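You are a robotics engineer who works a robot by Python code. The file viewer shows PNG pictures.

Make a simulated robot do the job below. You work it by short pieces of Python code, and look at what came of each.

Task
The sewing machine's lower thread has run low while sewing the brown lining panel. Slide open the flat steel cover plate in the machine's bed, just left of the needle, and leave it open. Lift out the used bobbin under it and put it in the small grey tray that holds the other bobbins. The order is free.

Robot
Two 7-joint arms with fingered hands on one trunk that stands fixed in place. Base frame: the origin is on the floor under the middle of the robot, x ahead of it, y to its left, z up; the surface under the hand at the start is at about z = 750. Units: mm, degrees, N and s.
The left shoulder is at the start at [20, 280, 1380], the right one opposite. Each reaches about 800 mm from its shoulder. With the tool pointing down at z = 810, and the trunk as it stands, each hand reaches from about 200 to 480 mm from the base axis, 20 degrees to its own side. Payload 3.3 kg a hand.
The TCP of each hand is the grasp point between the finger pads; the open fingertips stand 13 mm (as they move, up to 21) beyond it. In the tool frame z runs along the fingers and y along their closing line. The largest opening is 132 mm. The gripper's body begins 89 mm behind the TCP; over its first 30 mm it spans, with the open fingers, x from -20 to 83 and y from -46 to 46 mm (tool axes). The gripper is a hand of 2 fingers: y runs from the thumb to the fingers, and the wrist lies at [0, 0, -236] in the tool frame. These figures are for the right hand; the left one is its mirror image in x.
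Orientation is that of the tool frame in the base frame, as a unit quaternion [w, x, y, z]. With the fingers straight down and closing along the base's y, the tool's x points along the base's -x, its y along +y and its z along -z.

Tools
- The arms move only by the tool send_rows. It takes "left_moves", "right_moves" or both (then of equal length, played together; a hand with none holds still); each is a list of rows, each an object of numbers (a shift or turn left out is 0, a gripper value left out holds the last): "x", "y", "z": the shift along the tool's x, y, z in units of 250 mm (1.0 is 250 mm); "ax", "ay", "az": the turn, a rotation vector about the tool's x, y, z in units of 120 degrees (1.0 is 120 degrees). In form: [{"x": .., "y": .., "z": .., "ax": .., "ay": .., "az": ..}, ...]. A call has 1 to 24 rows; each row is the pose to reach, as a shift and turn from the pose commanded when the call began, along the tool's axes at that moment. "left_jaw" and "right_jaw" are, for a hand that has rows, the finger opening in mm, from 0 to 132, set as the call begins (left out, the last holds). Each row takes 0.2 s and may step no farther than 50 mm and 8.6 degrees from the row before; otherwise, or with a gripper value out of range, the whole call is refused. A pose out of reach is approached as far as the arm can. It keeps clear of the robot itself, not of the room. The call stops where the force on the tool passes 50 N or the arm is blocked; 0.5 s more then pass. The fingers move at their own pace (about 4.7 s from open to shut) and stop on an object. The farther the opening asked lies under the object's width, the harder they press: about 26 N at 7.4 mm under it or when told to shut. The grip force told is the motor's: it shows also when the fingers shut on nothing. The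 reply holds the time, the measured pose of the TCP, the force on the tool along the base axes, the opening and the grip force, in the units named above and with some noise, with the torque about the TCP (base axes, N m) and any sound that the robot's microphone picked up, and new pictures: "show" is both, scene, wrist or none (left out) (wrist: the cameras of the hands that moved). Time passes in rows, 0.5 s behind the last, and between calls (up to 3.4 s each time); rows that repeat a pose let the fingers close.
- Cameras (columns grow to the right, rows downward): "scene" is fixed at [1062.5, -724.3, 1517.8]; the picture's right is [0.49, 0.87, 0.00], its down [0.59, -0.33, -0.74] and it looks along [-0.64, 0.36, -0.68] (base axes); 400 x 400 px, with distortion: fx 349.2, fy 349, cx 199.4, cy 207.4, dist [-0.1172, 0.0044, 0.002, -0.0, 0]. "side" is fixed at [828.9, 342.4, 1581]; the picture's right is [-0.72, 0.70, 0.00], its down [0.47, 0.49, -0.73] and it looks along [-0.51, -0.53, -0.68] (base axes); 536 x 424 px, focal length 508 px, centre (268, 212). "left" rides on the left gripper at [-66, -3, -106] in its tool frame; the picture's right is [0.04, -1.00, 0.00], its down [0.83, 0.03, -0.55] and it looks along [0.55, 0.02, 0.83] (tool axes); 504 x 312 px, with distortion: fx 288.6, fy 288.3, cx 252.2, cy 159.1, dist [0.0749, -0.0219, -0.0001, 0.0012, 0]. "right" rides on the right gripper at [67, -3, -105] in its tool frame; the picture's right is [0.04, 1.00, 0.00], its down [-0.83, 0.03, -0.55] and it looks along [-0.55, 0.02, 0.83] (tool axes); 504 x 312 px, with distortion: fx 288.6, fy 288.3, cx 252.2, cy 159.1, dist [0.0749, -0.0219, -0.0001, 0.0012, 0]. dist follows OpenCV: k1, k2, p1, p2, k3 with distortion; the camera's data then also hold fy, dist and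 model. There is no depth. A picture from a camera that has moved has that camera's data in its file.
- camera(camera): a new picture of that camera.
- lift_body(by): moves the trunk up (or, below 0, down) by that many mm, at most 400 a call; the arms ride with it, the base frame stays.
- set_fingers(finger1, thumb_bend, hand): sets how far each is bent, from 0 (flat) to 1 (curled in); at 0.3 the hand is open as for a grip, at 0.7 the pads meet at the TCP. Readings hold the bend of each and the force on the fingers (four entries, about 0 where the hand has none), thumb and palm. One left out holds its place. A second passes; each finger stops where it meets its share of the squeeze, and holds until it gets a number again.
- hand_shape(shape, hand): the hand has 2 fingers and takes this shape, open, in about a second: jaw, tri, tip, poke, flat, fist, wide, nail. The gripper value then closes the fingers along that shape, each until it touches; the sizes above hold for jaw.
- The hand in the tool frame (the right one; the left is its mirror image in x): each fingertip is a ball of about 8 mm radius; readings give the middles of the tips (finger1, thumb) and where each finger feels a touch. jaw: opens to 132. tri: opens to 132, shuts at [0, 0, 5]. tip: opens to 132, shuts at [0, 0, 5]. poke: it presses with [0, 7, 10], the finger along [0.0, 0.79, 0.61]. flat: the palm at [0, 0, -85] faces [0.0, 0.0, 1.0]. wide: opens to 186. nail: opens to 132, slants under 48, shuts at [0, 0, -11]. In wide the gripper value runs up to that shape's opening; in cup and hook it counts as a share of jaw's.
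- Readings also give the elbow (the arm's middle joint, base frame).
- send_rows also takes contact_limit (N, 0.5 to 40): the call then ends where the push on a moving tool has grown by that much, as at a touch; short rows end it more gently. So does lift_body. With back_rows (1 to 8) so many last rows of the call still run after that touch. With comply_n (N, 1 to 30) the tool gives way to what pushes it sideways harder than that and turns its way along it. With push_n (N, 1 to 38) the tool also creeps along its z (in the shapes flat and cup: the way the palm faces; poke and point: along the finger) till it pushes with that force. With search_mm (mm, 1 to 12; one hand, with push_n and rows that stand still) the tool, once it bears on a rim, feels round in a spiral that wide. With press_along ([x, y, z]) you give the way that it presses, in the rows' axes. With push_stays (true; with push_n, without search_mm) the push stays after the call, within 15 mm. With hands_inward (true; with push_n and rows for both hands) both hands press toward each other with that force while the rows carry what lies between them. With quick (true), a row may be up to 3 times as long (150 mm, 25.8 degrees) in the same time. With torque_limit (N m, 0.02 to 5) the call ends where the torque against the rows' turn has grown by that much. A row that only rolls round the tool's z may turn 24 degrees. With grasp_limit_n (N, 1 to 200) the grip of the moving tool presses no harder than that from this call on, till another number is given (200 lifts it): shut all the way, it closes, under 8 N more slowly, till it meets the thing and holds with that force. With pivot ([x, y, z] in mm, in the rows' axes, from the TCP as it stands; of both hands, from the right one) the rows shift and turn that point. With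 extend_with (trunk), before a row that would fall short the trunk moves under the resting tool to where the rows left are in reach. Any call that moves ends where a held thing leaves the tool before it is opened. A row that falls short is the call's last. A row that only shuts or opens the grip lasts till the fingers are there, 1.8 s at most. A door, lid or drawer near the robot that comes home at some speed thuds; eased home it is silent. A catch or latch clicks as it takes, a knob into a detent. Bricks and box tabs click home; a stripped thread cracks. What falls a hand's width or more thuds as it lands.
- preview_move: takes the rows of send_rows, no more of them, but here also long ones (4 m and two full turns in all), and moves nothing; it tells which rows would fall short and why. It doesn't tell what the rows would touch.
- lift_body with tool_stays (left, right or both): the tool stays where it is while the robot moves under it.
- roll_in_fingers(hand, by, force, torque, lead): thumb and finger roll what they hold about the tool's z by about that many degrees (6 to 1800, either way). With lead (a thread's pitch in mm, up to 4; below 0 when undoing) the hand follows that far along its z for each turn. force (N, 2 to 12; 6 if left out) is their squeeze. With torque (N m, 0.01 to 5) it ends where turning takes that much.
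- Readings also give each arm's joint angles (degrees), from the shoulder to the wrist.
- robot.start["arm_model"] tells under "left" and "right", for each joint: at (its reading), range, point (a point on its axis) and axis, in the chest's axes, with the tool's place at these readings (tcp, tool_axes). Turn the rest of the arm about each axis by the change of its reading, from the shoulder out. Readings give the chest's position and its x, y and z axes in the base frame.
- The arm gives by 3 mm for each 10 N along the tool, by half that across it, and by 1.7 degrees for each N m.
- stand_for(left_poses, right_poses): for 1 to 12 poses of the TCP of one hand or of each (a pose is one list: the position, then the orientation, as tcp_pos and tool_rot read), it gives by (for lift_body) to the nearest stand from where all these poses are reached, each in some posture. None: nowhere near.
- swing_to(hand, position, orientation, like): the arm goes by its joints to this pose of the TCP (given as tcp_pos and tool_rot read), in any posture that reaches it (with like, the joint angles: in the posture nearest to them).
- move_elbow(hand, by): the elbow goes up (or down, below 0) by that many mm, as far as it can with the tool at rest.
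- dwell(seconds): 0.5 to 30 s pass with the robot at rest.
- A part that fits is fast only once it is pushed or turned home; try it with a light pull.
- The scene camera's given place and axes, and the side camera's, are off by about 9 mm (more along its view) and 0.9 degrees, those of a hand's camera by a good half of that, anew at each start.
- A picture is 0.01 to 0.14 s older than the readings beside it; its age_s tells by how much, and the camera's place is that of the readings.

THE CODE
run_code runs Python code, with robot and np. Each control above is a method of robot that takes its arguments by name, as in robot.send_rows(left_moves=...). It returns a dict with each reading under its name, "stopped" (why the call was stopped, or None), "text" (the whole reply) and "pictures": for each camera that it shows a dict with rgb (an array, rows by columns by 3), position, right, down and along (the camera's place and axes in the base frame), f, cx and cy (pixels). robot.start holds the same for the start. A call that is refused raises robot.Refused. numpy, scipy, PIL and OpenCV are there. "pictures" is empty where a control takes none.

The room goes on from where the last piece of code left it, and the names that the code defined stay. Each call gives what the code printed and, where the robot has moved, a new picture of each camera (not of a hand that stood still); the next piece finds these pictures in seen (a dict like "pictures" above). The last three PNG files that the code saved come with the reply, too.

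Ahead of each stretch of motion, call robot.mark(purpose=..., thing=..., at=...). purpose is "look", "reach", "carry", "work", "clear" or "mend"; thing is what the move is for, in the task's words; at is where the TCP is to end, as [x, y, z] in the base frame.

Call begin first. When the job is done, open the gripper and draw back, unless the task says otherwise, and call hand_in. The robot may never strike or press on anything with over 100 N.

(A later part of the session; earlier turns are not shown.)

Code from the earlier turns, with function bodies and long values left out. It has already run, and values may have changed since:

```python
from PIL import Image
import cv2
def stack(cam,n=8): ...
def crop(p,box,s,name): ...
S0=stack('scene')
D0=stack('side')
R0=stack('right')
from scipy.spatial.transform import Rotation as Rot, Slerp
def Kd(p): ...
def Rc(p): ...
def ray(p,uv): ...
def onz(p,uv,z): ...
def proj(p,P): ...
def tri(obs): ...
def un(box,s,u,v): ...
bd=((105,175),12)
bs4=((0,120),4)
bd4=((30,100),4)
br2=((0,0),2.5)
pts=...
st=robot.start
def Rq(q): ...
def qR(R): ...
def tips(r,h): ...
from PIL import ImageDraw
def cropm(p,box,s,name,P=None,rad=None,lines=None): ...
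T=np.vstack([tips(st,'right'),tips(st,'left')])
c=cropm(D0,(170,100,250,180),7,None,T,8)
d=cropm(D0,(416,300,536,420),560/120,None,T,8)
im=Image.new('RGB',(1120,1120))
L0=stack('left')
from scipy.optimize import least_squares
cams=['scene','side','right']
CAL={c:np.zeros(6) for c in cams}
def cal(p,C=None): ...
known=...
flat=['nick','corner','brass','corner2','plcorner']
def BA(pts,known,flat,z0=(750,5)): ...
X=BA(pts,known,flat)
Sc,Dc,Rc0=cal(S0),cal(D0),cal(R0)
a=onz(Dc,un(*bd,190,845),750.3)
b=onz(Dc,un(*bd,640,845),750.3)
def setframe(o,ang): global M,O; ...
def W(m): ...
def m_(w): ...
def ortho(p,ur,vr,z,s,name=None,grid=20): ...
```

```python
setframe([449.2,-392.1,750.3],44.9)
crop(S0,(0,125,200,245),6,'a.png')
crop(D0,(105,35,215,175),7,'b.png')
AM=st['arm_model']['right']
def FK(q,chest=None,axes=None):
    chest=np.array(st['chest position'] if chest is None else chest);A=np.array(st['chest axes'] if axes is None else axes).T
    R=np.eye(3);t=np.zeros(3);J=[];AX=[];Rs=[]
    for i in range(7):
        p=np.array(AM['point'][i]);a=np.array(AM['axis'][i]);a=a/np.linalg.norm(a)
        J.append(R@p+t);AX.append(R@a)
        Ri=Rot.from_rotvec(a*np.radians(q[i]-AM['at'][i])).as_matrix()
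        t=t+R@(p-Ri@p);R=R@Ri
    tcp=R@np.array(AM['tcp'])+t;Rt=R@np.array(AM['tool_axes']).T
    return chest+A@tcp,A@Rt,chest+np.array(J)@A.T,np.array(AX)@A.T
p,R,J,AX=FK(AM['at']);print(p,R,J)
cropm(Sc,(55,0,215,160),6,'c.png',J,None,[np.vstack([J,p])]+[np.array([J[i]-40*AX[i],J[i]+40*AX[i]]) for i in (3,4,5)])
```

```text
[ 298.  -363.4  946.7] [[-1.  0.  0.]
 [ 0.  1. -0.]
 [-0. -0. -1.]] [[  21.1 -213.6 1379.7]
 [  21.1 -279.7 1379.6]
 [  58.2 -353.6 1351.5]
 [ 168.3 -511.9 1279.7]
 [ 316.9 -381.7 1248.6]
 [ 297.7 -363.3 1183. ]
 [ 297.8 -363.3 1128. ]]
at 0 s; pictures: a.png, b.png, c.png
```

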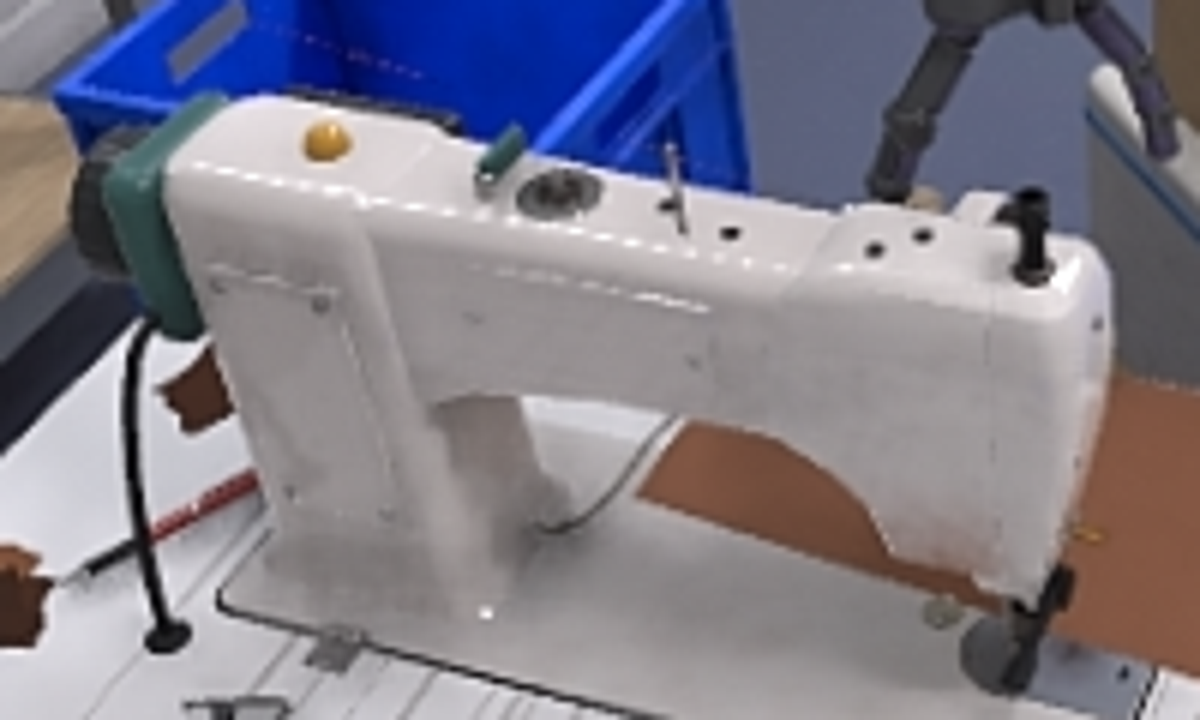

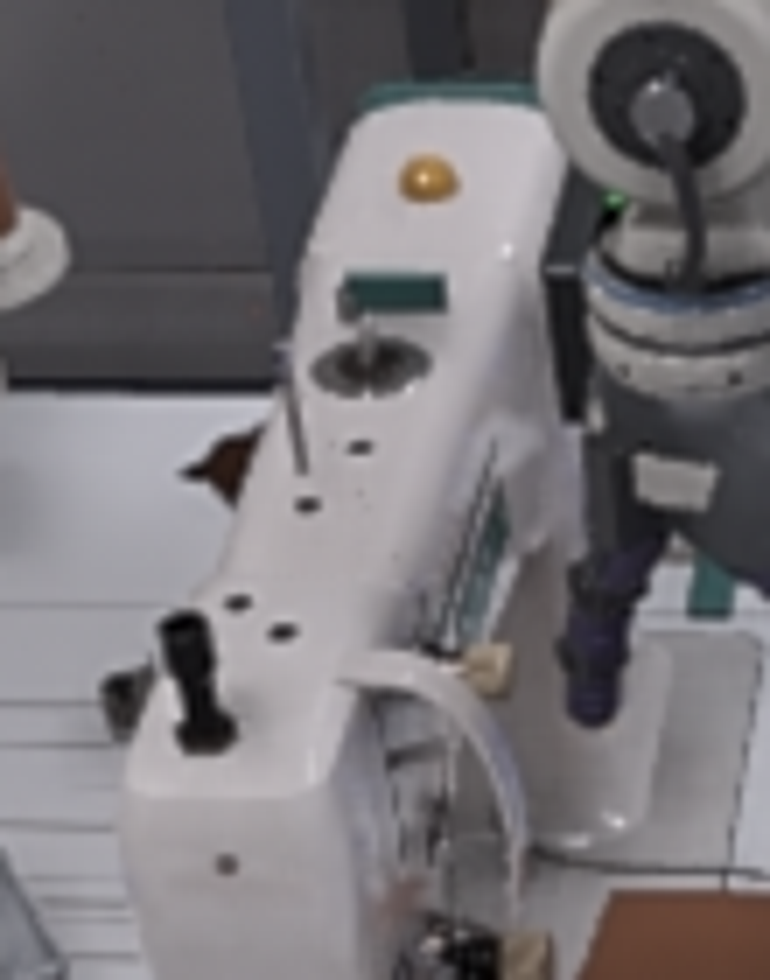

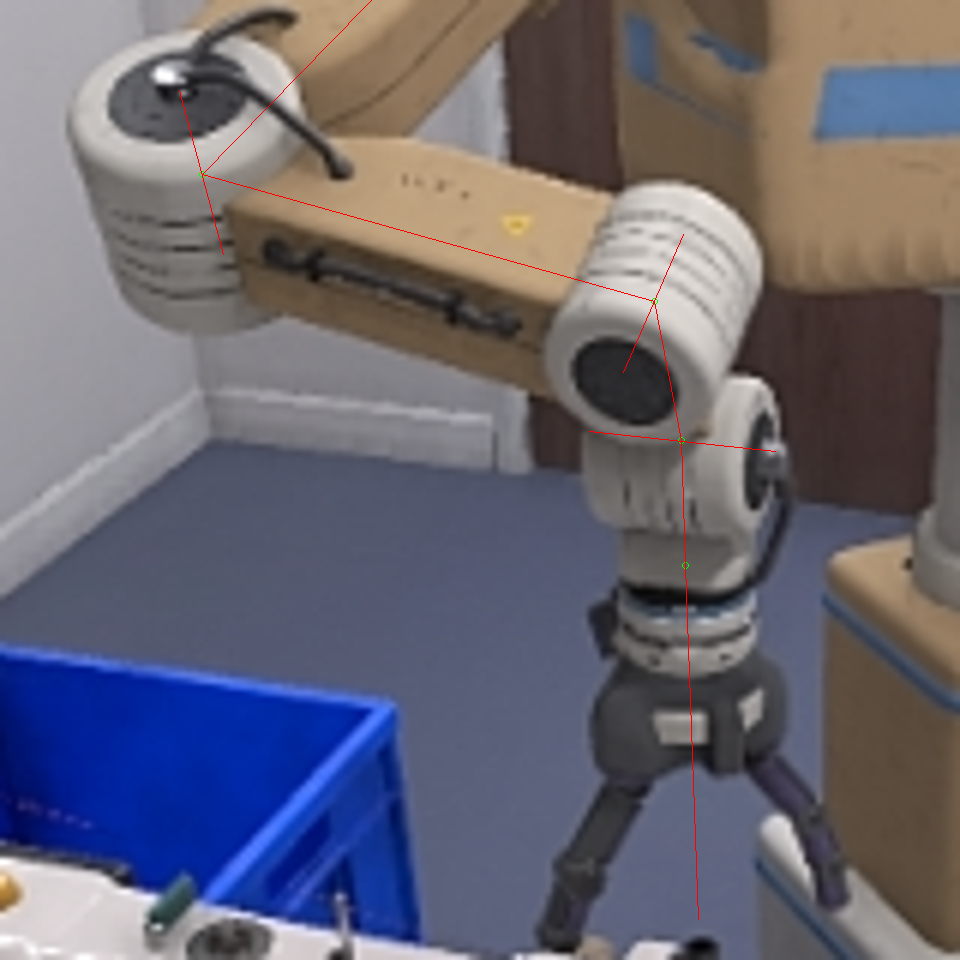

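```python
A_=((0,125),6);B_=((105,35),7)
mp={'oil':((327,140),(428,180)),'hole1':((668,206),(360,446)),'hole2':((730,233),(307,504)),'hole3':((875,250),(237,602)),'hole4':((922,236),(283,631)),
'pinbase':((685,233),(303,473)),'pintop':((670,145),(283,345)),'disc':((560,194),(370,368)),'green':((515,130),(443,280)),'screwbase':((1033,270),(205,735)),'knob':((925,198),(490,668))}
for k,(a,b) in mp.items():
    P,e=tri([(Sc,un(*A_,*a)),(Dc,un(*B_,*b))]);print(k,m_(P),e)
tc={'t1':((246,557),(298,222)),'t2':((372,541),(339,295)),'t3':((385,724),(105,370)),'t4':((246,747),(74,288))}
TR=[]
for k,(a,b) in tc.items():
    P,e=tri([(Sc,un(*bs4,*a)),(Dc,un(*bd4,*b))]);print(k,m_(P),P,e);TR.append(m_(P))
print('shoulder',m_(J[1]))
ortho(Sc,(-330,-130),(-330,-130),11,4,'a.png');ortho(Dc,(-330,-130),(-330,-130),11,4,'b.png')
def Rm(z,x):
    z=np.array(z,float);z/=np.linalg.norm(z);x=np.array(x,float);x=x-z*(x@z);x/=np.linalg.norm(x)
    return M@np.array([x,np.cross(z,x),z]).T
for th in (0,10,20,30,40):
    t=np.radians(th)
    R=Rm([0,-np.sin(t),-np.cos(t)],[0,1,0])
    r=robot.stand_for(right_poses=[list(map(float,W([-243,-208,15])))+qR(R)])
    print(th,r['text'])
```

```text
oil [-374.1   -8.8  245.4] [0.4, 0.4]
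hole1 [-205.6   -3.9  239.1] [0.0, 0.0]
hole2 [-171.1  -14.2  238.9] [0.0, 0.0]
hole3 [-101.1  -20.1  248.7] [0.0, 0.0]
hole4 [-86.7  -4.1 248.1] [0.3, 0.3]
pinbase [-190.   -19.1  238.4] [0.1, 0.1]
pintop [-190.5  -18.4  282.5] [0.1, 0.1]
disc [-255.3   -9.3  238.9] [0.4, 0.4]
green [-286.5   11.4  253.8] [0.2, 0.2]
screwbase [-33.5 -15.2 249.4] [0.3, 0.3]
knob [-107.2   50.7  224.8] [1.7, 1.7]
t1 [-302.5 -190.8   10.5] [ 369.6 -740.8  760.8] [2.3, 2.3]
t2 [-229.2 -147.6    6.3] [ 391.  -658.5  756.6] [0.8, 0.8]
t3 [-154.6 -275.     3.3] [ 533.9 -696.   753.6] [0.6, 0.6]
t4 [-228.8 -318.     6.8] [ 511.6 -778.9  757.1] [1.2, 1.2]
shoulder [-223.9  381.8  629.3]
0 by: None
10 by: -400.0
20 by: -400.0
30 by: -400.0
40 by: -300.0
at 0 s; pictures: scene, side, a.png, b.png
```

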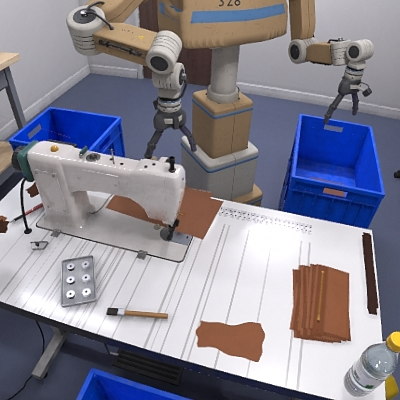

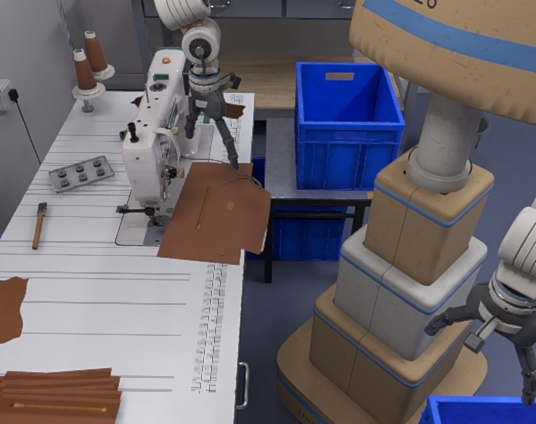

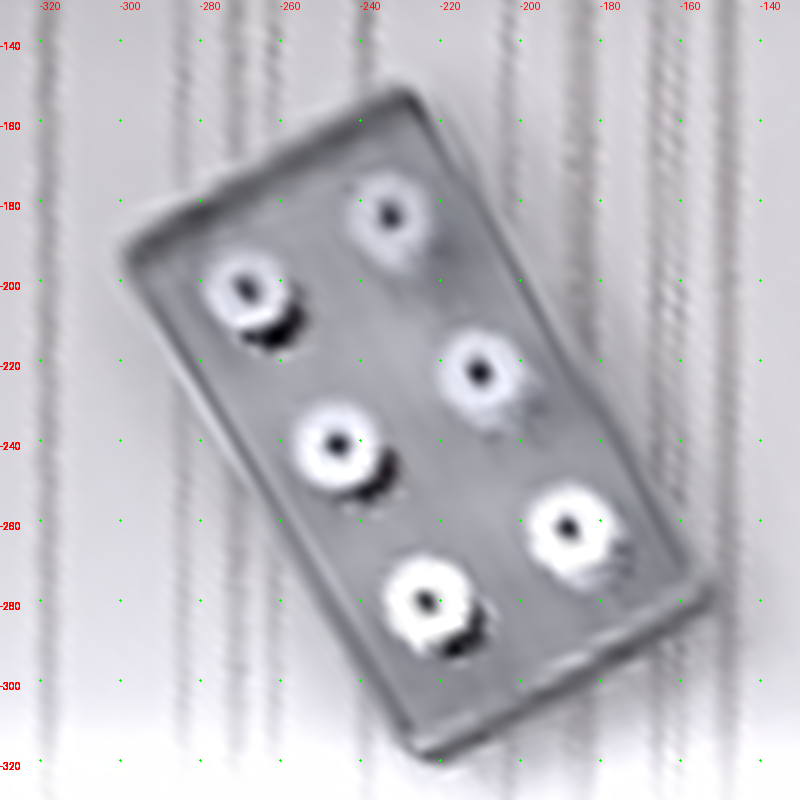

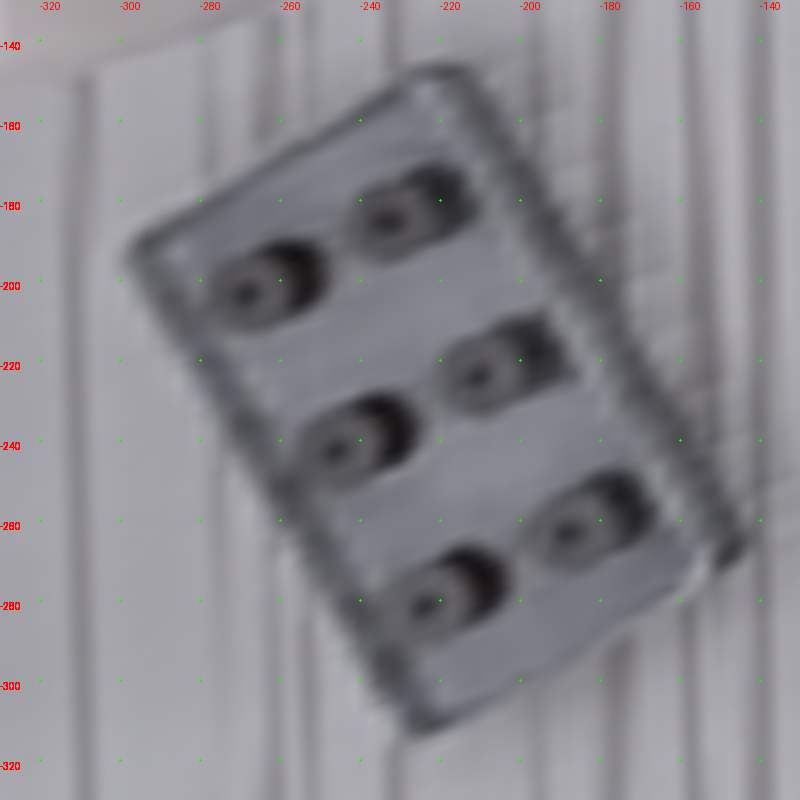

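```python
for z in (750,600,450):
  for x in (450,500,540,570,600,650,700,800):
    r=robot.stand_for(right_poses=[[x,-280,z,0,0,1,0]])
    print(z,x,r['text'],end=' | ')
  print()
```

```text
750 450 by: -300.0 | 750 500 by: -400.0 | 750 540 by: -500.0 | 750 570 by: -400.0 | 750 600 by: None | 750 650 by: None | 750 700 by: None | 750 800 by: None | 
600 450 by: -400.0 | 600 500 by: -500.0 | 600 540 by: -600.0 | 600 570 by: -600.0 | 600 600 by: -600.0 | 600 650 by: None | 600 700 by: None | 600 800 by: None | 
450 450 by: -500.0 | 450 500 by: -600.0 | 450 540 by: -600.0 | 450 570 by: -600.0 | 450 600 by: -600.0 | 450 650 by: None | 450 700 by: None | 450 800 by: None |
at 0 s; pictures: scene, side
```

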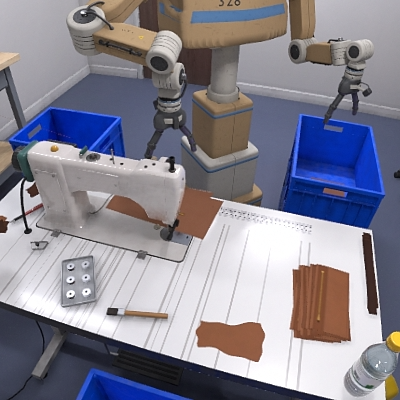

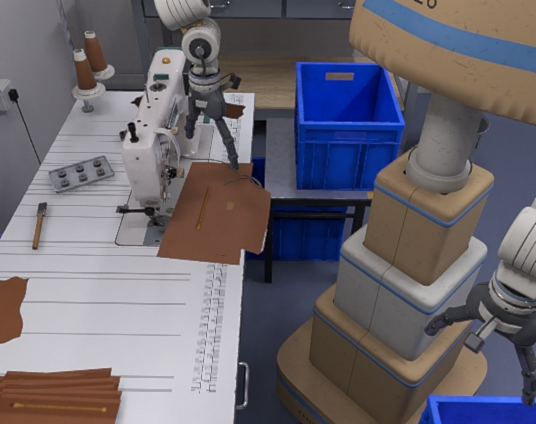

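```python
print('crate corner',tri([(Sc,(299.5,114)),(L0,un(*br2,741,235))]),tri([(Dc,(428,395)),(L0,un(*br2,741,235))]),tri([(Sc,(289,177)),(L0,un(*br2,277,678))]))
print('throat',[m_(ray(Sc,un(*A_,*uv))[0]+ray(Sc,un(*A_,*uv))[1]*((-45-m_(Sc['position'])[1])/(ray(Sc,un(*A_,*uv))[1]@M)[1])) for uv in [(430,405),(560,397),(760,430),(895,552),(990,590),(1030,600),(1000,310),(700,305)]])
lo=np.array(AM['range'])[:,0];hi=np.array(AM['range'])[:,1]
def IK(p,R,q0,chest,fix=None,w=.002):
    def res(q):
        pp,RR,J,_=FK(q,chest)
        r=np.r_[pp-p,Rot.from_matrix(RR@R.T).as_rotvec()*300,w*(q-q0)]
        if fix is not None: r=np.r_[r,(q[fix[0]]-fix[1])*.5]
        return r
    s=least_squares(res,np.clip(q0,lo+.1,hi-.1),bounds=(lo,hi))
    return s.x,np.linalg.norm(s.fun[:6])
BOX={'arm':([-440,-48,140],[-120,30,240]),'pillar':([-450,-65,0],[-320,50,246]),'head':([-125,-45,150],[-8,28,250]),'headlow':([-110,-42,88],[-13,22,150]),
'bar':([-60,-25,0],[-42,8,88]),'lever':([-35,-85,54],[-21,0,90]),'pin':([-194,-23,238],[-186,-14,285]),'screw':([-42,-23,248],[-25,-6,288]),
'winder':([-292,-25,238],[-250,14,258]),'guard':([-70,25,130],[-50,70,245]),'tens':([-110,25,100],[-82,60,135]),'knob':([-115,25,215],[-100,58,233]),'oil':([-385,-20,238],[-363,2,256])}
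def cyl(c,a,r,h,n=16):
    a=a/np.linalg.norm(a);e=np.cross(a,[.3,.5,.81]);e/=np.linalg.norm(e);f=np.cross(a,e)
    t=np.linspace(0,2*np.pi,n,endpoint=False)
    return np.vstack([c+a*s+rr*(np.outer(np.cos(t),e)+np.outer(np.sin(t),f)) for s in np.linspace(-h,h,max(3,int(h/6))) for rr in (r,r/2)])
def boxp(lo_,hi_,n=5): return np.array(np.meshgrid(*[np.linspace(a,b,n) for a,b in zip(lo_,hi_)])).reshape(3,-1).T
def parts(q,chest):
    p,R,J,AX=FK(q,chest)
    return {'upper':cyl((J[1]+J[3])/2,J[3]-J[1],42,146),'elbow':cyl(J[3],AX[3],49,52),'fore':cyl((J[3]+J[4])/2,J[4]-J[3],38,100),'j5':cyl(J[4],AX[4],36,44),'j6':cyl(J[5],AX[5],34,46),
    'flange':cyl(p-170*R[:,2],R[:,2],33,35),'palm':p+boxp([-22,-46,-138],[22,46,-85])@R.T,'cam':p+boxp([52,-16,-122],[83,12,-92])@R.T,'fing':p+boxp([-11,-38,-85],[11,38,-25])@R.T}
def clear(q,chest,n=3):
    out=[]
    for k,P in parts(q,chest).items():
        P=m_(P)
        out.append(min((round(float(np.linalg.norm(np.maximum(np.maximum(np.array(a)-P,P-np.array(b)),0),axis=1).min())),k,kb) for kb,(a,b) in BOX.items()))
    return sorted(out)[:n]
def pose(leandir,tilt,xdir):
    a,t,x=np.radians([leandir,tilt,xdir])
    R0_=np.array([[np.cos(x),np.sin(x),0],[np.sin(x),-np.cos(x),0],[0,0,-1]]).T
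    return M@Rot.from_rotvec(t*np.array([-np.sin(a),np.cos(a),0])).as_matrix()@R0_
q0=np.array(AM['at']);C0=np.array(st['chest position'])
for by in (-170,-200,-230,-260):
    ch=C0+[0,0,by];print('by',by)
    for nm,pm,R in [('tray25',[-240,-212,14],pose(120,25,120)),('tray25b',[-240,-212,14],pose(105,25,105)),('tray20',[-240,-212,14],pose(105,20,105)),('plateA',[0,-8,13],pose(30,22,90)),('plateA2',[50,-8,13],pose(30,22,90)),('bobB',[-20,0,0],pose(0,22,0))]:
        for q3 in (-90,-60,-30):
            q,e=IK(W(pm),R,q0,ch,(2,q3));print('  ',nm,q.round(),round(e,1),clear(q,ch,2))
```

```text
crate corner (array([293.8, 219.2, 891. ]), [66.0, 66.0]) (array([254.7, 216.9, 629.8]), [0.0, 0.0]) (array([133. , 380. , 674.5]), [170.0, 170.0])
throat [array([-327.3,  -45. ,  129.1]), array([-253.5,  -45. ,  151.9]), array([-153.4,  -45. ,  157.3]), array([-94.3, -45. ,  99.1]), array([-49.2, -45. ,  87.9]), array([-30.1, -45. ,  87.1]), array([-37.2, -45. , 250.3]), array([-172.7,  -45. ,  222.4])]
by -170
   tray25 [  60.   52. -100.   14.  -33.   29.   -1.] 7.6 [(2, 'j5', 'arm'), (4, 'j6', 'pillar')]
   tray25 [ 57.  54. -72.  15. -45.  14. -22.] 14.8 [(1, 'j6', 'pillar'), (14, 'fore', 'winder')]
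   tray25 [ 51.  53. -27.   9. -50. -12. -54.] 18.6 [(0, 'j5', 'arm'), (0, 'j6', 'arm')]
   tray25b [ 61.  51. -91.  14. -39.  17.   6.] 1.1 [(9, 'j6', 'arm'), (11, 'fore', 'winder')]
   tray25b [ 57.  52. -62.  13. -46.   1. -15.] 5.6 [(5, 'j6', 'arm'), (13, 'fore', 'winder')]
   tray25b [ 53.  50. -28.   8. -45. -18. -41.] 5.4 [(1, 'j5', 'arm'), (4, 'j6', 'arm')]
   tray20 [  64.   49. -105.   14.  -39.   24.   14.] 12.8 [(13, 'j5', 'arm'), (13, 'j6', 'arm')]
   tray20 [ 60.  51. -67.  13. -50.   2. -12.] 19.9 [(10, 'j6', 'arm'), (24, 'fore', 'winder')]
   tray20 [ 55.  49. -13.   4. -42. -31. -55.] 16.0 [(0, 'j5', 'arm'), (8, 'fore', 'winder')]
   plateA [ 71.   9. -90.  12. -79. -22.  49.] 0.0 [(0, 'fing', 'headlow'), (0, 'palm', 'headlow')]
   plateA [ 67.  14. -60.  18. -78. -50.  42.] 0.0 [(0, 'fing', 'headlow'), (0, 'palm', 'headlow')]
   plateA [ 57.  16. -30.  28. -75. -77.  31.] 0.0 [(0, 'fing', 'headlow'), (0, 'fore', 'head')]
   plateA2 [ 71.   4. -63.   2. -68. -46.  33.] 17.9 [(34, 'fing', 'lever'), (35, 'palm', 'headlow')]
   plateA2 [ 68.   5. -42.   2. -53. -65.  13.] 5.1 [(37, 'j5', 'head'), (41, 'fing', 'lever')]
   plateA2 [ 62.   8. -30.  15. -48. -77.   8.] 0.0 [(22, 'j5', 'head'), (33, 'fore', 'head')]
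   bobB [ 71.  10. -93.   9. -83. -13. 135.] 25.2 [(0, 'fing', 'headlow'), (0, 'flange', 'head')]
   bobB [ 66.  13. -32.   2. -60. -69.  99.] 7.3 [(0, 'fore', 'head'), (0, 'j5', 'head')]
   bobB [ 65.  13. -26.   2. -52. -74.  91.] 0.7 [(0, 'fore', 'head'), (0, 'j5', 'head')]
by -200
   tray25 [ 65.  55. -94.  15. -42.  25. -10.] 3.0 [(10, 'fore', 'winder'), (10, 'j6', 'pillar')]
   tray25 [ 60.  56. -66.  15. -51.   9. -28.] 9.3 [(4, 'j6', 'pillar'), (14, 'fore', 'winder')]
   tray25 [ 56.  54. -27.   8. -54. -15. -56.] 11.2 [(0, 'j5', 'arm'), (3, 'fore', 'pillar')]
   tray25b [ 65.  60. -90.  32. -43.   9.   9.] 0.0 [(11, 'j6', 'arm'), (13, 'fore', 'winder')]
   tray25b [ 58.  57. -60.  22. -51.  -3. -13.] 0.0 [(12, 'fore', 'winder'), (12, 'j5', 'pillar')]
   tray25b [ 52.  55. -30.  19. -52. -20. -32.] 0.0 [(1, 'j5', 'pillar'), (3, 'fore', 'winder')]
   tray20 [ 69.  51. -98.  15. -48.  19.   6.] 8.4 [(19, 'j6', 'arm'), (20, 'fore', 'pin')]
   tray20 [ 64.  53. -63.  12. -55.  -3. -17.] 13.8 [(16, 'j6', 'arm'), (22, 'fore', 'winder')]
   tray20 [ 61.  50. -20.   3. -48. -31. -51.] 9.8 [(0, 'j5', 'arm'), (9, 'fore', 'winder')]
   plateA [ 75.  12. -92.  20. -84. -21.  55.] 4.5 [(0, 'fing', 'lever'), (0, 'palm', 'headlow')]
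   plateA [ 70.  14. -60.  18. -84. -51.  45.] 4.7 [(0, 'palm', 'headlow'), (1, 'fing', 'lever')]
   plateA [ 62.  16. -29.  25. -84. -79.  38.] 2.9 [(0, 'fing', 'lever'), (0, 'fore', 'head')]
   plateA2 [ 75.   2. -80.   2. -78. -31.  43.] 16.9 [(34, 'fing', 'lever'), (36, 'palm', 'headlow')]
   plateA2 [ 73.   5. -46.   2. -65. -62.  24.] 4.9 [(40, 'j5', 'head'), (41, 'fing', 'lever')]
   plateA2 [ 66.   9. -30.  15. -61. -79.  18.] 0.0 [(25, 'j5', 'head'), (29, 'fore', 'head')]
   bobB [ 73.  10. -77.   2. -84. -28. 127.] 18.9 [(0, 'palm', 'headlow'), (1, 'flange', 'headlow')]
   bobB [ 70.  13. -40.   2. -74. -64. 112.] 9.3 [(0, 'fore', 'head'), (0, 'j5', 'head')]
   bobB [ 69.  14. -28.   2. -65. -74. 101.] 0.4 [(0, 'fore', 'head'), (0, 'j5', 'head')]
by -230
   tray25 [ 70.  59. -90.  22. -49.  19. -13.] 0.0 [(12, 'fore', 'winder'), (13, 'j6', 'pillar')]
   tray25 [ 65.  58. -62.  15. -57.   4. -33.] 4.7 [(7, 'j6', 'pillar'), (13, 'fore', 'winder')]
   tray25 [ 62.  56. -28.   7. -57. -18. -57.] 5.3 [(0, 'j5', 'pillar'), (4, 'fore', 'pillar')]
   tray25b [ 70.  65. -90.  40. -47.   5.   9.] 0.0 [(11, 'j6', 'arm'), (13, 'fore', 'winder')]
   tray25b [ 59.  63. -60.  33. -54.  -7.  -7.] 0.0 [(8, 'fore', 'winder'), (11, 'j6', 'arm')]
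   tray25b [ 50.  59. -30.  30. -57. -22. -23.] 0.0 [(0, 'j5', 'pillar'), (1, 'fore', 'winder')]
   tray20 [ 74.  53. -94.  15. -54.  15.  -0.] 4.9 [(20, 'fore', 'winder'), (24, 'j6', 'arm')]
   tray20 [ 69.  54. -61.  11. -59.  -7. -21.] 8.8 [(19, 'fore', 'winder'), (21, 'j6', 'arm')]
   tray20 [ 67.  52. -25.   2. -52. -31. -48.] 4.8 [(6, 'j5', 'arm'), (8, 'fore', 'winder')]
   plateA [  84.   18. -112.   45.  -84.   -3.   74.] 2.7 [(0, 'fing', 'headlow'), (0, 'palm', 'headlow')]
   plateA [  84.   19. -110.   45.  -84.   -5.   73.] 6.3 [(0, 'fing', 'headlow'), (0, 'palm', 'headlow')]
   plateA [  83.   20. -108.   45.  -84.   -6.   72.] 10.2 [(0, 'fing', 'lever'), (0, 'palm', 'headlow')]
   plateA2 [ 79.   2. -87.   5. -84. -24.  48.] 13.2 [(36, 'fing', 'lever'), (38, 'palm', 'headlow')]
   plateA2 [ 77.   5. -50.   2. -74. -59.  31.] 4.9 [(41, 'fing', 'lever'), (43, 'palm', 'headlow')]
   plateA2 [ 70.   9. -30.  13. -71. -79.  26.] 0.0 [(26, 'fore', 'head'), (28, 'j5', 'head')]
   bobB [ 75.  13. -53.   2. -84. -52. 121.] 13.5 [(0, 'j5', 'head'), (4, 'palm', 'headlow')]
   bobB [ 74.  13. -46.   2. -84. -59. 120.] 9.4 [(0, 'j5', 'head'), (0, 'palm', 'headlow')]
   bobB [ 72.  14. -28.   2. -75. -76. 110.] 0.5 [(0, 'fore', 'head'), (0, 'j5', 'head')]
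by -260
   tray25 [ 75.  65. -90.  31. -53.  14. -12.] 0.0 [(10, 'fore', 'winder'), (13, 'j6', 'pillar')]
   tray25 [ 70.  59. -60.  14. -62.   0. -36.] 1.1 [(8, 'fore', 'winder'), (10, 'j6', 'pillar')]
   tray25 [ 68.  57. -30.   5. -60. -22. -57.] 0.8 [(0, 'j5', 'pillar'), (2, 'fore', 'pillar')]
   tray25b [ 75.  68. -90.  44. -52.   2.   9.] 0.0 [(9, 'fore', 'winder'), (11, 'j6', 'arm')]
   tray25b [ 62.  66. -60.  39. -59.  -9.  -5.] 0.0 [(4, 'fore', 'winder'), (11, 'j6', 'arm')]
   tray25b [ 52.  62. -30.  35. -62. -24. -19.] 0.0 [(0, 'fore', 'winder'), (0, 'j5', 'pillar')]
   tray20 [ 78.  54. -92.  15. -60.  11.  -5.] 2.4 [(18, 'fore', 'winder'), (28, 'j6', 'arm')]
   tray20 [ 74.  54. -60.  10. -63. -11. -23.] 5.1 [(16, 'fore', 'winder'), (21, 'j5', 'pillar')]
   tray20 [ 72.  53. -29.   2. -56. -33. -46.] 1.1 [(5, 'j5', 'pillar'), (6, 'fore', 'winder')]
   plateA [  91.   20. -118.   53.  -84.    3.   79.] 3.0 [(0, 'fing', 'headlow'), (0, 'palm', 'headlow')]
   plateA [  91.   21. -117.   54.  -84.    2.   79.] 5.9 [(0, 'fing', 'headlow'), (0, 'palm', 'headlow')]
   plateA [  90.   21. -116.   54.  -84.    1.   79.] 8.8 [(0, 'fing', 'headlow'), (0, 'palm', 'headlow')]
   plateA2 [  87.    5. -122.   28.  -84.   10.   69.] 9.4 [(39, 'fing', 'lever'), (41, 'palm', 'headlow')]
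   plateA2 [  87.    7. -119.   31.  -84.    7.   70.] 12.7 [(39, 'fing', 'lever'), (39, 'palm', 'headlow')]
   plateA2 [  87.    9. -117.   32.  -84.    4.   70.] 16.1 [(38, 'palm', 'headlow'), (39, 'fing', 'lever')]
   bobB [  89.   15. -128.   38.  -84.   21.  156.] 8.7 [(1, 'palm', 'headlow'), (7, 'fing', 'lever')]
   bobB [ 76.  15. -30.   2. -84. -75. 117.] 6.4 [(0, 'fore', 'head'), (0, 'j5', 'head')]
   bobB [ 75.  15. -26.   2. -84. -80. 117.] 1.4 [(0, 'fore', 'head'), (0, 'j5', 'head')]
at 0 s; pictures: none, as the robot has not moved
```

```python
for by in (-170,-230):
    ch=C0+[0,0,by];print('by',by)
    for ld in (20,35,50,65):
      for tl in (28,36):
        R=pose(ld,tl,ld)
        for nm,pm in [('pl0',[0,-10,13]),('pl1',[50,-10,13]),('bob',[-20,0,3])]:
            q,e=IK(W(pm),R,np.array([70,20,-70,40,-70,-30,80.]),ch,None,.02);print('  ',ld,tl,nm,q.round(),round(e,1),clear(q,ch,3))
```

```text
by -170
   20 28 pl0 [ 66.   8. -37.   4. -51. -74.  79.] 0.0 [(11, 'j5', 'head'), (22, 'fore', 'head'), (23, 'fing', 'lever')]
   20 28 pl1 [ 60.   1. -26.  12.  -1. -85.  35.] 5.5 [(64, 'j5', 'head'), (65, 'fing', 'headlow'), (66, 'palm', 'headlow')]
   20 28 bob [ 67.   8. -50.   2. -65. -62.  94.] 0.0 [(8, 'palm', 'headlow'), (11, 'j5', 'head'), (15, 'fing', 'lever')]
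   20 36 pl0 [ 61.   5. -34.   9. -27. -86.  60.] 0.1 [(26, 'fing', 'lever'), (31, 'j5', 'head'), (35, 'palm', 'headlow')]
   20 36 pl1 [ 60.  -1. -33.  12.  -0. -88.  38.] 20.8 [(61, 'fing', 'lever'), (71, 'palm', 'headlow'), (79, 'j5', 'head')]
   20 36 bob [ 63.   6. -40.   4. -47. -79.  79.] 0.0 [(15, 'j5', 'head'), (19, 'palm', 'headlow'), (20, 'fing', 'lever')]
   35 28 pl0 [ 68.  10. -71.  15. -77. -47. 101.] 0.0 [(17, 'palm', 'headlow'), (18, 'fing', 'headlow'), (30, 'flange', 'head')]
   35 28 pl1 [ 65.   4. -40.   8. -44. -74.  64.] 0.0 [(44, 'j5', 'head'), (56, 'palm', 'headlow'), (57, 'fing', 'lever')]
   35 28 bob [ 62.  17. -61.  30. -84. -56. 109.] 0.3 [(8, 'palm', 'headlow'), (13, 'j5', 'head'), (14, 'fing', 'headlow')]
   35 36 pl0 [ 66.   4. -60.   6. -65. -65.  88.] 0.0 [(22, 'fing', 'lever'), (27, 'palm', 'headlow'), (44, 'j5', 'head')]
   35 36 pl1 [ 60.  -0. -40.  11. -20. -83.  47.] 0.1 [(61, 'fing', 'lever'), (67, 'palm', 'headlow'), (74, 'j5', 'head')]
   35 36 bob [ 65.   7. -74.  14. -78. -53. 106.] 0.0 [(17, 'palm', 'headlow'), (19, 'fing', 'bar'), (35, 'flange', 'head')]
   50 28 pl0 [ 65.  21. -77.  44. -84. -45. 109.] 0.0 [(9, 'palm', 'headlow'), (13, 'fing', 'headlow'), (20, 'flange', 'head')]
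   50 28 pl1 [ 68.   6. -72.  17. -71. -48.  88.] 0.0 [(43, 'palm', 'headlow'), (48, 'fing', 'lever'), (66, 'j5', 'head')]
   50 28 bob [ 66.  25. -87.  54. -84. -39. 118.] 0.0 [(6, 'palm', 'headlow'), (10, 'fing', 'bar'), (14, 'flange', 'head')]
   50 36 pl0 [ 64.  14. -79.  37. -84. -53. 110.] 0.0 [(18, 'palm', 'headlow'), (19, 'fing', 'lever'), (38, 'flange', 'head')]
   50 36 pl1 [ 65.   2. -68.  12. -64. -60.  83.] 0.0 [(51, 'fing', 'lever'), (53, 'palm', 'headlow'), (80, 'j5', 'head')]
   50 36 bob [ 45.  17. -34.  49. -84. -91.  93.] 0.1 [(2, 'j5', 'head'), (9, 'fore', 'guard'), (14, 'fing', 'bar')]
   65 28 pl0 [ 62.  29. -77.  62. -83. -48. 102.] 0.0 [(1, 'palm', 'headlow'), (8, 'fing', 'bar'), (11, 'flange', 'head')]
   65 28 pl1 [ 65.  18. -78.  45. -77. -47.  93.] 0.0 [(31, 'palm', 'headlow'), (40, 'fing', 'headlow'), (56, 'flange', 'head')]
   65 28 bob [ 59.  32. -77.  68. -84. -49. 105.] 0.0 [(2, 'palm', 'headlow'), (6, 'fing', 'bar'), (12, 'flange', 'headlow')]
   65 36 pl0 [ 64.  24. -87.  61. -84. -51. 111.] 0.0 [(9, 'palm', 'headlow'), (11, 'fing', 'bar'), (28, 'flange', 'head')]
   65 36 pl1 [ 64.  14. -82.  43. -77. -54.  98.] 0.0 [(39, 'palm', 'headlow'), (43, 'fing', 'lever'), (69, 'flange', 'head')]
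   65 36 bob [ 64.  27. -93.  67. -84. -49. 117.] 0.0 [(9, 'fing', 'bar'), (10, 'palm', 'headlow'), (29, 'flange', 'head')]
by -230
   20 28 pl0 [ 74.   8. -41.   2. -74. -73.  97.] 0.0 [(16, 'j5', 'head'), (23, 'fing', 'lever'), (23, 'fore', 'head')]
   20 28 pl1 [ 71.   4. -27.   5. -40. -87.  67.] 0.0 [(48, 'fore', 'head'), (48, 'j5', 'head'), (67, 'fing', 'lever')]
   20 28 bob [ 75.   8. -62.   2. -84. -53. 109.] 3.3 [(8, 'palm', 'headlow'), (16, 'fing', 'lever'), (24, 'j5', 'head')]
   20 36 pl0 [ 72.   5. -35.   2. -58. -86.  84.] 0.0 [(26, 'fing', 'lever'), (30, 'j5', 'head'), (33, 'fore', 'head')]
   20 36 pl1 [ 65.  -1. -32.  12.  -1. -95.  36.] 2.3 [(70, 'fing', 'lever'), (78, 'elbow', 'guard'), (79, 'palm', 'headlow')]
   20 36 bob [ 71.   6. -42.   2. -73. -80.  99.] 0.0 [(19, 'palm', 'headlow'), (20, 'fing', 'lever'), (21, 'j5', 'head')]
   35 28 pl0 [ 77.   2. -93.   2. -84. -25. 103.] 11.4 [(15, 'palm', 'headlow'), (21, 'fing', 'headlow'), (39, 'flange', 'head')]
   35 28 pl1 [ 75.   3. -47.   2. -67. -69.  83.] 0.0 [(53, 'j5', 'head'), (56, 'palm', 'headlow'), (57, 'fing', 'lever')]
   35 28 bob [  74.   -2. -124.    2.  -84.    5.  111.] 23.8 [(14, 'palm', 'headlow'), (19, 'fing', 'bar'), (32, 'flange', 'headlow')]
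   35 36 pl0 [ 75.  -0. -84.   2. -84. -41. 105.] 2.4 [(23, 'fing', 'lever'), (27, 'palm', 'headlow'), (48, 'flange', 'head')]
   35 36 pl1 [ 72.  -0. -44.   3. -55. -80.  75.] 0.0 [(61, 'fing', 'lever'), (67, 'palm', 'headlow'), (70, 'j5', 'head')]
   35 36 bob [ 73.  -0. -88.   2. -84. -38. 106.] 14.7 [(19, 'palm', 'headlow'), (24, 'fing', 'bar'), (44, 'flange', 'headlow')]
   50 28 pl0 [  85.   22. -112.   63.  -84.  -16.  129.] 0.0 [(9, 'palm', 'headlow'), (13, 'fing', 'headlow'), (20, 'flange', 'head')]
   50 28 pl1 [  81.    9. -107.   37.  -84.  -16.  116.] 0.0 [(43, 'palm', 'headlow'), (48, 'fing', 'lever'), (69, 'elbow', 'guard')]
   50 28 bob [  84.   26. -112.   71.  -84.  -18.  134.] 0.0 [(6, 'palm', 'headlow'), (10, 'fing', 'bar'), (14, 'flange', 'head')]
   50 36 pl0 [  36.   11.   -9.   70.  -60. -115.   53.] 0.0 [(10, 'j5', 'head'), (16, 'fore', 'guard'), (18, 'palm', 'headlow')]
   50 36 pl1 [ 65.   7. -45.  27. -84. -82.  93.] 0.2 [(51, 'fing', 'lever'), (53, 'palm', 'headlow'), (57, 'fore', 'guard')]
   50 36 bob [  85.   18. -123.   68.  -84.  -16.  141.] 0.0 [(14, 'fing', 'bar'), (14, 'palm', 'headlow'), (31, 'flange', 'head')]
   65 28 pl0 [  83.   30. -105.   76.  -84.  -27.  120.] 0.0 [(1, 'palm', 'headlow'), (8, 'fing', 'bar'), (11, 'flange', 'head')]
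   65 28 pl1 [  80.   20. -100.   58.  -84.  -27.  112.] 0.0 [(31, 'palm', 'headlow'), (40, 'fing', 'headlow'), (49, 'elbow', 'guard')]
   65 28 bob [  82.   33. -106.   82.  -84.  -28.  124.] 0.0 [(2, 'palm', 'headlow'), (6, 'fing', 'bar'), (12, 'flange', 'headlow')]
   65 36 pl0 [  85.   23. -116.   76.  -84.  -27.  130.] 0.0 [(9, 'palm', 'headlow'), (11, 'fing', 'bar'), (28, 'flange', 'head')]
   65 36 pl1 [  82.   14. -111.   58.  -84.  -27.  121.] 0.0 [(39, 'palm', 'headlow'), (43, 'fing', 'lever'), (60, 'elbow', 'guard')]
   65 36 bob [  84.   26. -118.   83.  -84.  -29.  135.] 0.0 [(9, 'fing', 'bar'), (10, 'palm', 'headlow'), (29, 'flange', 'head')]
at 0 s; pictures: none, as the robot has not moved
```

```python
for by in (-100,-130,-160):
    ch=C0+[0,0,by];print('by',by)
    for ld in (38,45):
        R=pose(ld,35,ld)
        for nm,pm in [('up',[25,10,60]),('pl0',[0,-10,13]),('pl1',[50,-10,13]),('bob',[-20,0,3])]:
            q,e=IK(W(pm),R,np.array([70,20,-80,40,-70,-30,80.]),ch,None,.02);print('  ',ld,nm,q.round(),round(e,1),clear(q,ch,3))
last=st
def cur(r=None):
    r=last if r is None else r
    return np.array(r['right_tcp_pos'],float),Rq(r['right_tool_rot'])
def torows(poses,base):
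    p0,R0_=base;rows=[]
    for p,R in poses:
        d=R0_.T@(p-p0)/250;a=np.degrees(Rot.from_matrix(R0_.T@R).as_rotvec())/120
        rows.append(dict(zip(['x','y','z','ax','ay','az'],map(float,np.r_[d,a]))))
    return rows
from math import comb
def bez(ctrl,Ra,Rb,n,ease=.6,rr=(0,1)):
    ctrl=np.array(ctrl,float);k=len(ctrl)-1;sl=Slerp([0,1],Rot.from_matrix([Ra,Rb]));out=[]
    for i in range(1,n+1):
        t=i/n;s=(1-ease)*t+ease*(3*t*t-2*t**3)
        out.append((sum(comb(k,j)*s**j*(1-s)**(k-j)*ctrl[j] for j in range(k+1)),sl(float(np.clip((s-rr[0])/(rr[1]-rr[0]),0,1))).as_matrix()))
    return out
def sim(poses,q=None,ch=None,step=1):
    q=np.array(last['right_joint angles'] if q is None else q,float);ch=np.array(last['chest position']) if ch is None else ch
    for i,(p,R) in enumerate(poses):
        q,e=IK(p,R,q,ch,None,.02)
        if i%step==0 or i==len(poses)-1: print(i,m_(p),q.round(),round(e,1),clear(q,ch,2))
    return q
def rep(r):
    global last
    last=r;p,R=cur(r);Rm_=M.T@R
    print('t',r['t'],'stop',r['stopped'],'| m',m_(p),'F(m)',np.array(r['right_wrist_force'])@M,'w',r['right_grip_width'],'gf',r['right_gripper_force'],'ff',r['right_finger forces'])
    print('  lean dir %.1f tilt %.1f'%(np.degrees(np.arctan2(-Rm_[1,2],-Rm_[0,2])),np.degrees(np.arccos(-Rm_[2,2]))),'tips',m_(tips(r,'right')).round(1).tolist(),'q',r['right_joint angles'],'chest',r['chest position'],clear(r['right_joint angles'],r['chest position']))
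p0,Ra=cur();print(m_(p0))
RS=pose(45,35,45)
P1=bez([p0,W([50,150,200]),W([30,20,200])],Ra,RS,18)
sim(P1,step=2)
print(robot.preview_move(right_moves=torows(P1,cur()))['text'])
```

```text
by -100
   38 up [ 63.   1. -57.   7. -56. -67.  82.] 0.0 [(28, 'fing', 'headlow'), (48, 'palm', 'head'), (71, 'flange', 'head')]
   38 pl0 [ 54.   5. -48.  11. -28. -70.  56.] 0.1 [(21, 'fing', 'lever'), (24, 'palm', 'headlow'), (32, 'j5', 'head')]
   38 pl1 [ 52.  -1. -40.  12.  -0. -73.  30.] 19.2 [(50, 'fing', 'headlow'), (55, 'palm', 'headlow'), (78, 'flange', 'head')]
   38 bob [ 54.   6. -58.  10. -45. -63.  75.] 0.0 [(16, 'palm', 'headlow'), (18, 'fing', 'bar'), (28, 'j5', 'head')]
   45 up [ 64.   2. -76.  13. -70. -52.  97.] 0.0 [(24, 'fing', 'headlow'), (43, 'palm', 'head'), (68, 'flange', 'head')]
   45 pl0 [ 56.   5. -64.  12. -48. -59.  74.] 0.0 [(19, 'palm', 'headlow'), (20, 'fing', 'lever'), (38, 'flange', 'head')]
   45 pl1 [ 51.  -1. -43.  12.  -1. -71.  26.] 8.4 [(50, 'fing', 'lever'), (53, 'palm', 'headlow'), (80, 'flange', 'head')]
   45 bob [ 56.   8. -77.  16. -60. -50.  91.] 0.0 [(15, 'fing', 'bar'), (15, 'palm', 'headlow'), (29, 'flange', 'head')]
by -130
   38 up [ 68.  -0. -66.   5. -70. -59.  94.] 0.0 [(28, 'fing', 'headlow'), (48, 'palm', 'head'), (71, 'flange', 'head')]
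   38 pl0 [ 60.   5. -57.   9. -52. -65.  77.] 0.0 [(21, 'fing', 'lever'), (24, 'palm', 'headlow'), (40, 'j5', 'head')]
   38 pl1 [ 55.  -1. -39.  12.  -1. -77.  29.] 6.3 [(56, 'fing', 'lever'), (60, 'palm', 'headlow'), (82, 'j5', 'head')]
   38 bob [ 60.   6. -72.  11. -65. -53.  94.] 0.0 [(16, 'palm', 'headlow'), (18, 'fing', 'bar'), (32, 'flange', 'head')]
   45 up [ 68.   5. -83.  22. -82. -47. 110.] 0.0 [(24, 'fing', 'headlow'), (43, 'palm', 'head'), (68, 'flange', 'head')]
   45 pl0 [ 62.   6. -77.  15. -66. -50.  93.] 0.0 [(19, 'palm', 'headlow'), (20, 'fing', 'lever'), (38, 'flange', 'head')]
   45 pl1 [ 57.   1. -48.  11. -26. -72.  49.] 0.1 [(54, 'fing', 'lever'), (57, 'palm', 'headlow'), (66, 'j5', 'head')]
   45 bob [ 60.  12. -83.  28. -73. -48. 106.] 0.0 [(15, 'fing', 'bar'), (15, 'palm', 'headlow'), (29, 'flange', 'head')]
by -160
   38 up [ 72.  -1. -77.   7. -82. -49. 106.] 0.0 [(28, 'fing', 'headlow'), (48, 'palm', 'head'), (71, 'flange', 'head')]
   38 pl0 [ 65.   4. -68.   8. -68. -56.  92.] 0.0 [(21, 'fing', 'lever'), (24, 'palm', 'headlow'), (42, 'flange', 'head')]
   38 pl1 [ 60.   1. -43.  11. -28. -79.  52.] 0.1 [(58, 'fing', 'lever'), (63, 'palm', 'headlow'), (67, 'j5', 'head')]
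   38 bob [ 64.   9. -81.  21. -79. -46. 110.] 0.0 [(16, 'palm', 'headlow'), (18, 'fing', 'bar'), (32, 'flange', 'head')]
   45 up [  50.    7.  -16.   40.  -84. -108.   89.] 0.1 [(24, 'fing', 'headlow'), (40, 'j5', 'head'), (43, 'palm', 'head')]
   45 pl0 [ 65.  10. -82.  25. -78. -47. 106.] 0.0 [(19, 'palm', 'headlow'), (20, 'fing', 'lever'), (38, 'flange', 'head')]
   45 pl1 [ 63.   1. -55.   9. -49. -69.  69.] 0.0 [(54, 'fing', 'lever'), (57, 'palm', 'headlow'), (67, 'j5', 'head')]
   45 bob [ 63.  15. -83.  37. -83. -48. 115.] 0.0 [(15, 'fing', 'bar'), (15, 'palm', 'headlow'), (29, 'flange', 'head')]
[-86.4 125.5 193.5]
0 [-79.  126.7 193.9] [ 53.  56. -71. 108. -84. -24.  50.] 0.0 [(35, 'fing', 'knob'), (45, 'palm', 'guard')]
2 [-58.  129.  194.9] [ 59.  52. -78. 108. -84. -26.  63.] 0.0 [(32, 'fing', 'guard'), (45, 'palm', 'guard')]
4 [-33.1 128.7 196.1] [ 66.  45. -88. 107. -84. -28.  81.] 0.0 [(36, 'fing', 'guard'), (53, 'palm', 'guard')]
6 [ -8.9 123.3 197.3] [ 73.  36. -98. 102. -84. -28.  99.] 0.0 [(41, 'fing', 'guard'), (61, 'palm', 'guard')]
8 [ 10.9 111.4 198.4] [  77.   28. -105.   95.  -84.  -26.  115.] 0.0 [(47, 'fing', 'guard'), (70, 'palm', 'guard')]
10 [ 24.3  93.2 199.2] [  80.   20. -110.   84.  -84.  -23.  126.] 0.0 [(51, 'fing', 'guard'), (76, 'palm', 'guard')]
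12 [ 31.1  70.5 199.7] [  80.   14. -114.   71.  -84.  -19.  132.] 0.0 [(53, 'fing', 'guard'), (79, 'palm', 'guard')]
14 [ 32.5  47.  199.9] [  79.    9. -116.   56.  -84.  -16.  134.] 0.0 [(43, 'fing', 'head'), (74, 'palm', 'head')]
16 [ 31.   27.1 200. ] [  77.    4. -119.   41.  -83.  -13.  132.] 0.0 [(32, 'fing', 'head'), (65, 'palm', 'head')]
17 [ 30.  20. 200.] [  76.    1. -120.   34.  -83.  -11.  130.] 0.0 [(27, 'fing', 'head'), (62, 'palm', 'head')]
every row is in reach
right fingertips at the last pose, as now bent (base frame): [[530.0, -359.0, 949.0], [382.0, -359.0, 949.0]]
at 0 s; pictures: scene, side
```

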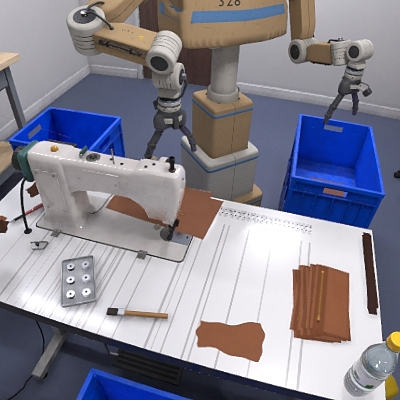

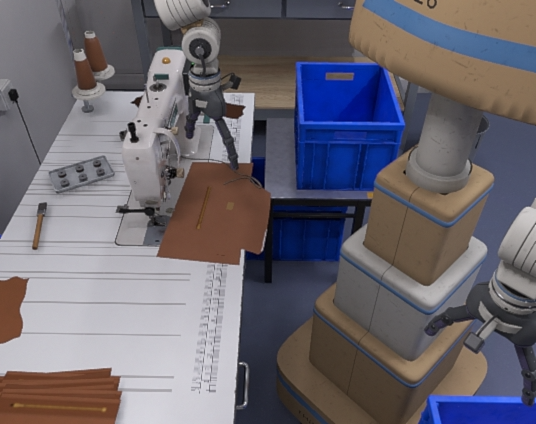

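```python
P1=bez([p0,W([50,145,200]),W([32,26,200])],Ra,RS,20)
robot.mark(purpose='reach',thing='steel cover plate',at=W([0,-10,12]).tolist())
r=robot.send_rows(right_moves=torows(P1,cur()),right_jaw=0);rep(r)
def snap(cam='right',n=6):
    ims=[];ps=[]
    for i in range(n):
        p=robot.camera(camera=cam)['pictures'][cam];ims.append(p['rgb'].astype(float));ps.append(p)
    p=dict(p);p['rgb']=np.clip(np.mean(ims,0),0,255).astype(np.uint8);p['cam']=cam
    for k in ('position','right','down','along'): p[k]=np.mean([x[k] for x in ps],0)
    return p
R1=snap()
if r['stopped'] is None and np.linalg.norm(cur()[0]-P1[-1][0])<5:
    r=robot.lift_body(by=-140);rep(r)
    R2=snap()
    crop(R2,(0,0,504,312),2.5,'b.png')
crop(R1,(0,0,504,312),2.5,'a.png')
```

```text
t 5.3 stop None | m [ 32.   26.4 203.5] F(m) [-0.6 -0.1  0.7] w 32.3 gf 0.1 ff [0.0, 0.0, 0.1, 0.1, 0.0, 0.1]
  lean dir 45.0 tilt 35.2 tips [[32.5, 21.6, 200.0], [-2.4, 56.7, 199.6]] q [80.0, 1.1, -129.0, 43.9, -81.1, -3.7, 139.2] chest [5.0, -0.5, 1379.4] [(35, 'fing', 'head'), (71, 'palm', 'head'), (119, 'flange', 'head')]
t 8.6 stop None | m [32.5 27.8 64.5] F(m) [ 0.9 -0.2  0.5] w 0.0 gf 2.9 ff [0.0, 0.0, 0.0, 0.0, 0.0, 0.2]
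  lean dir 45.1 tilt 35.2 tips [[33.4, 22.0, 60.3], [24.2, 32.3, 61.4]] q [79.1, 3.0, -121.5, 43.3, -84.1, -10.5, 137.1] chest [7.4, 0.9, 1238.9] [(44, 'fing', 'headlow'), (61, 'palm', 'head'), (84, 'flange', 'head')]
at 9 s; pictures: scene, right, left, side, b.png, a.png
```

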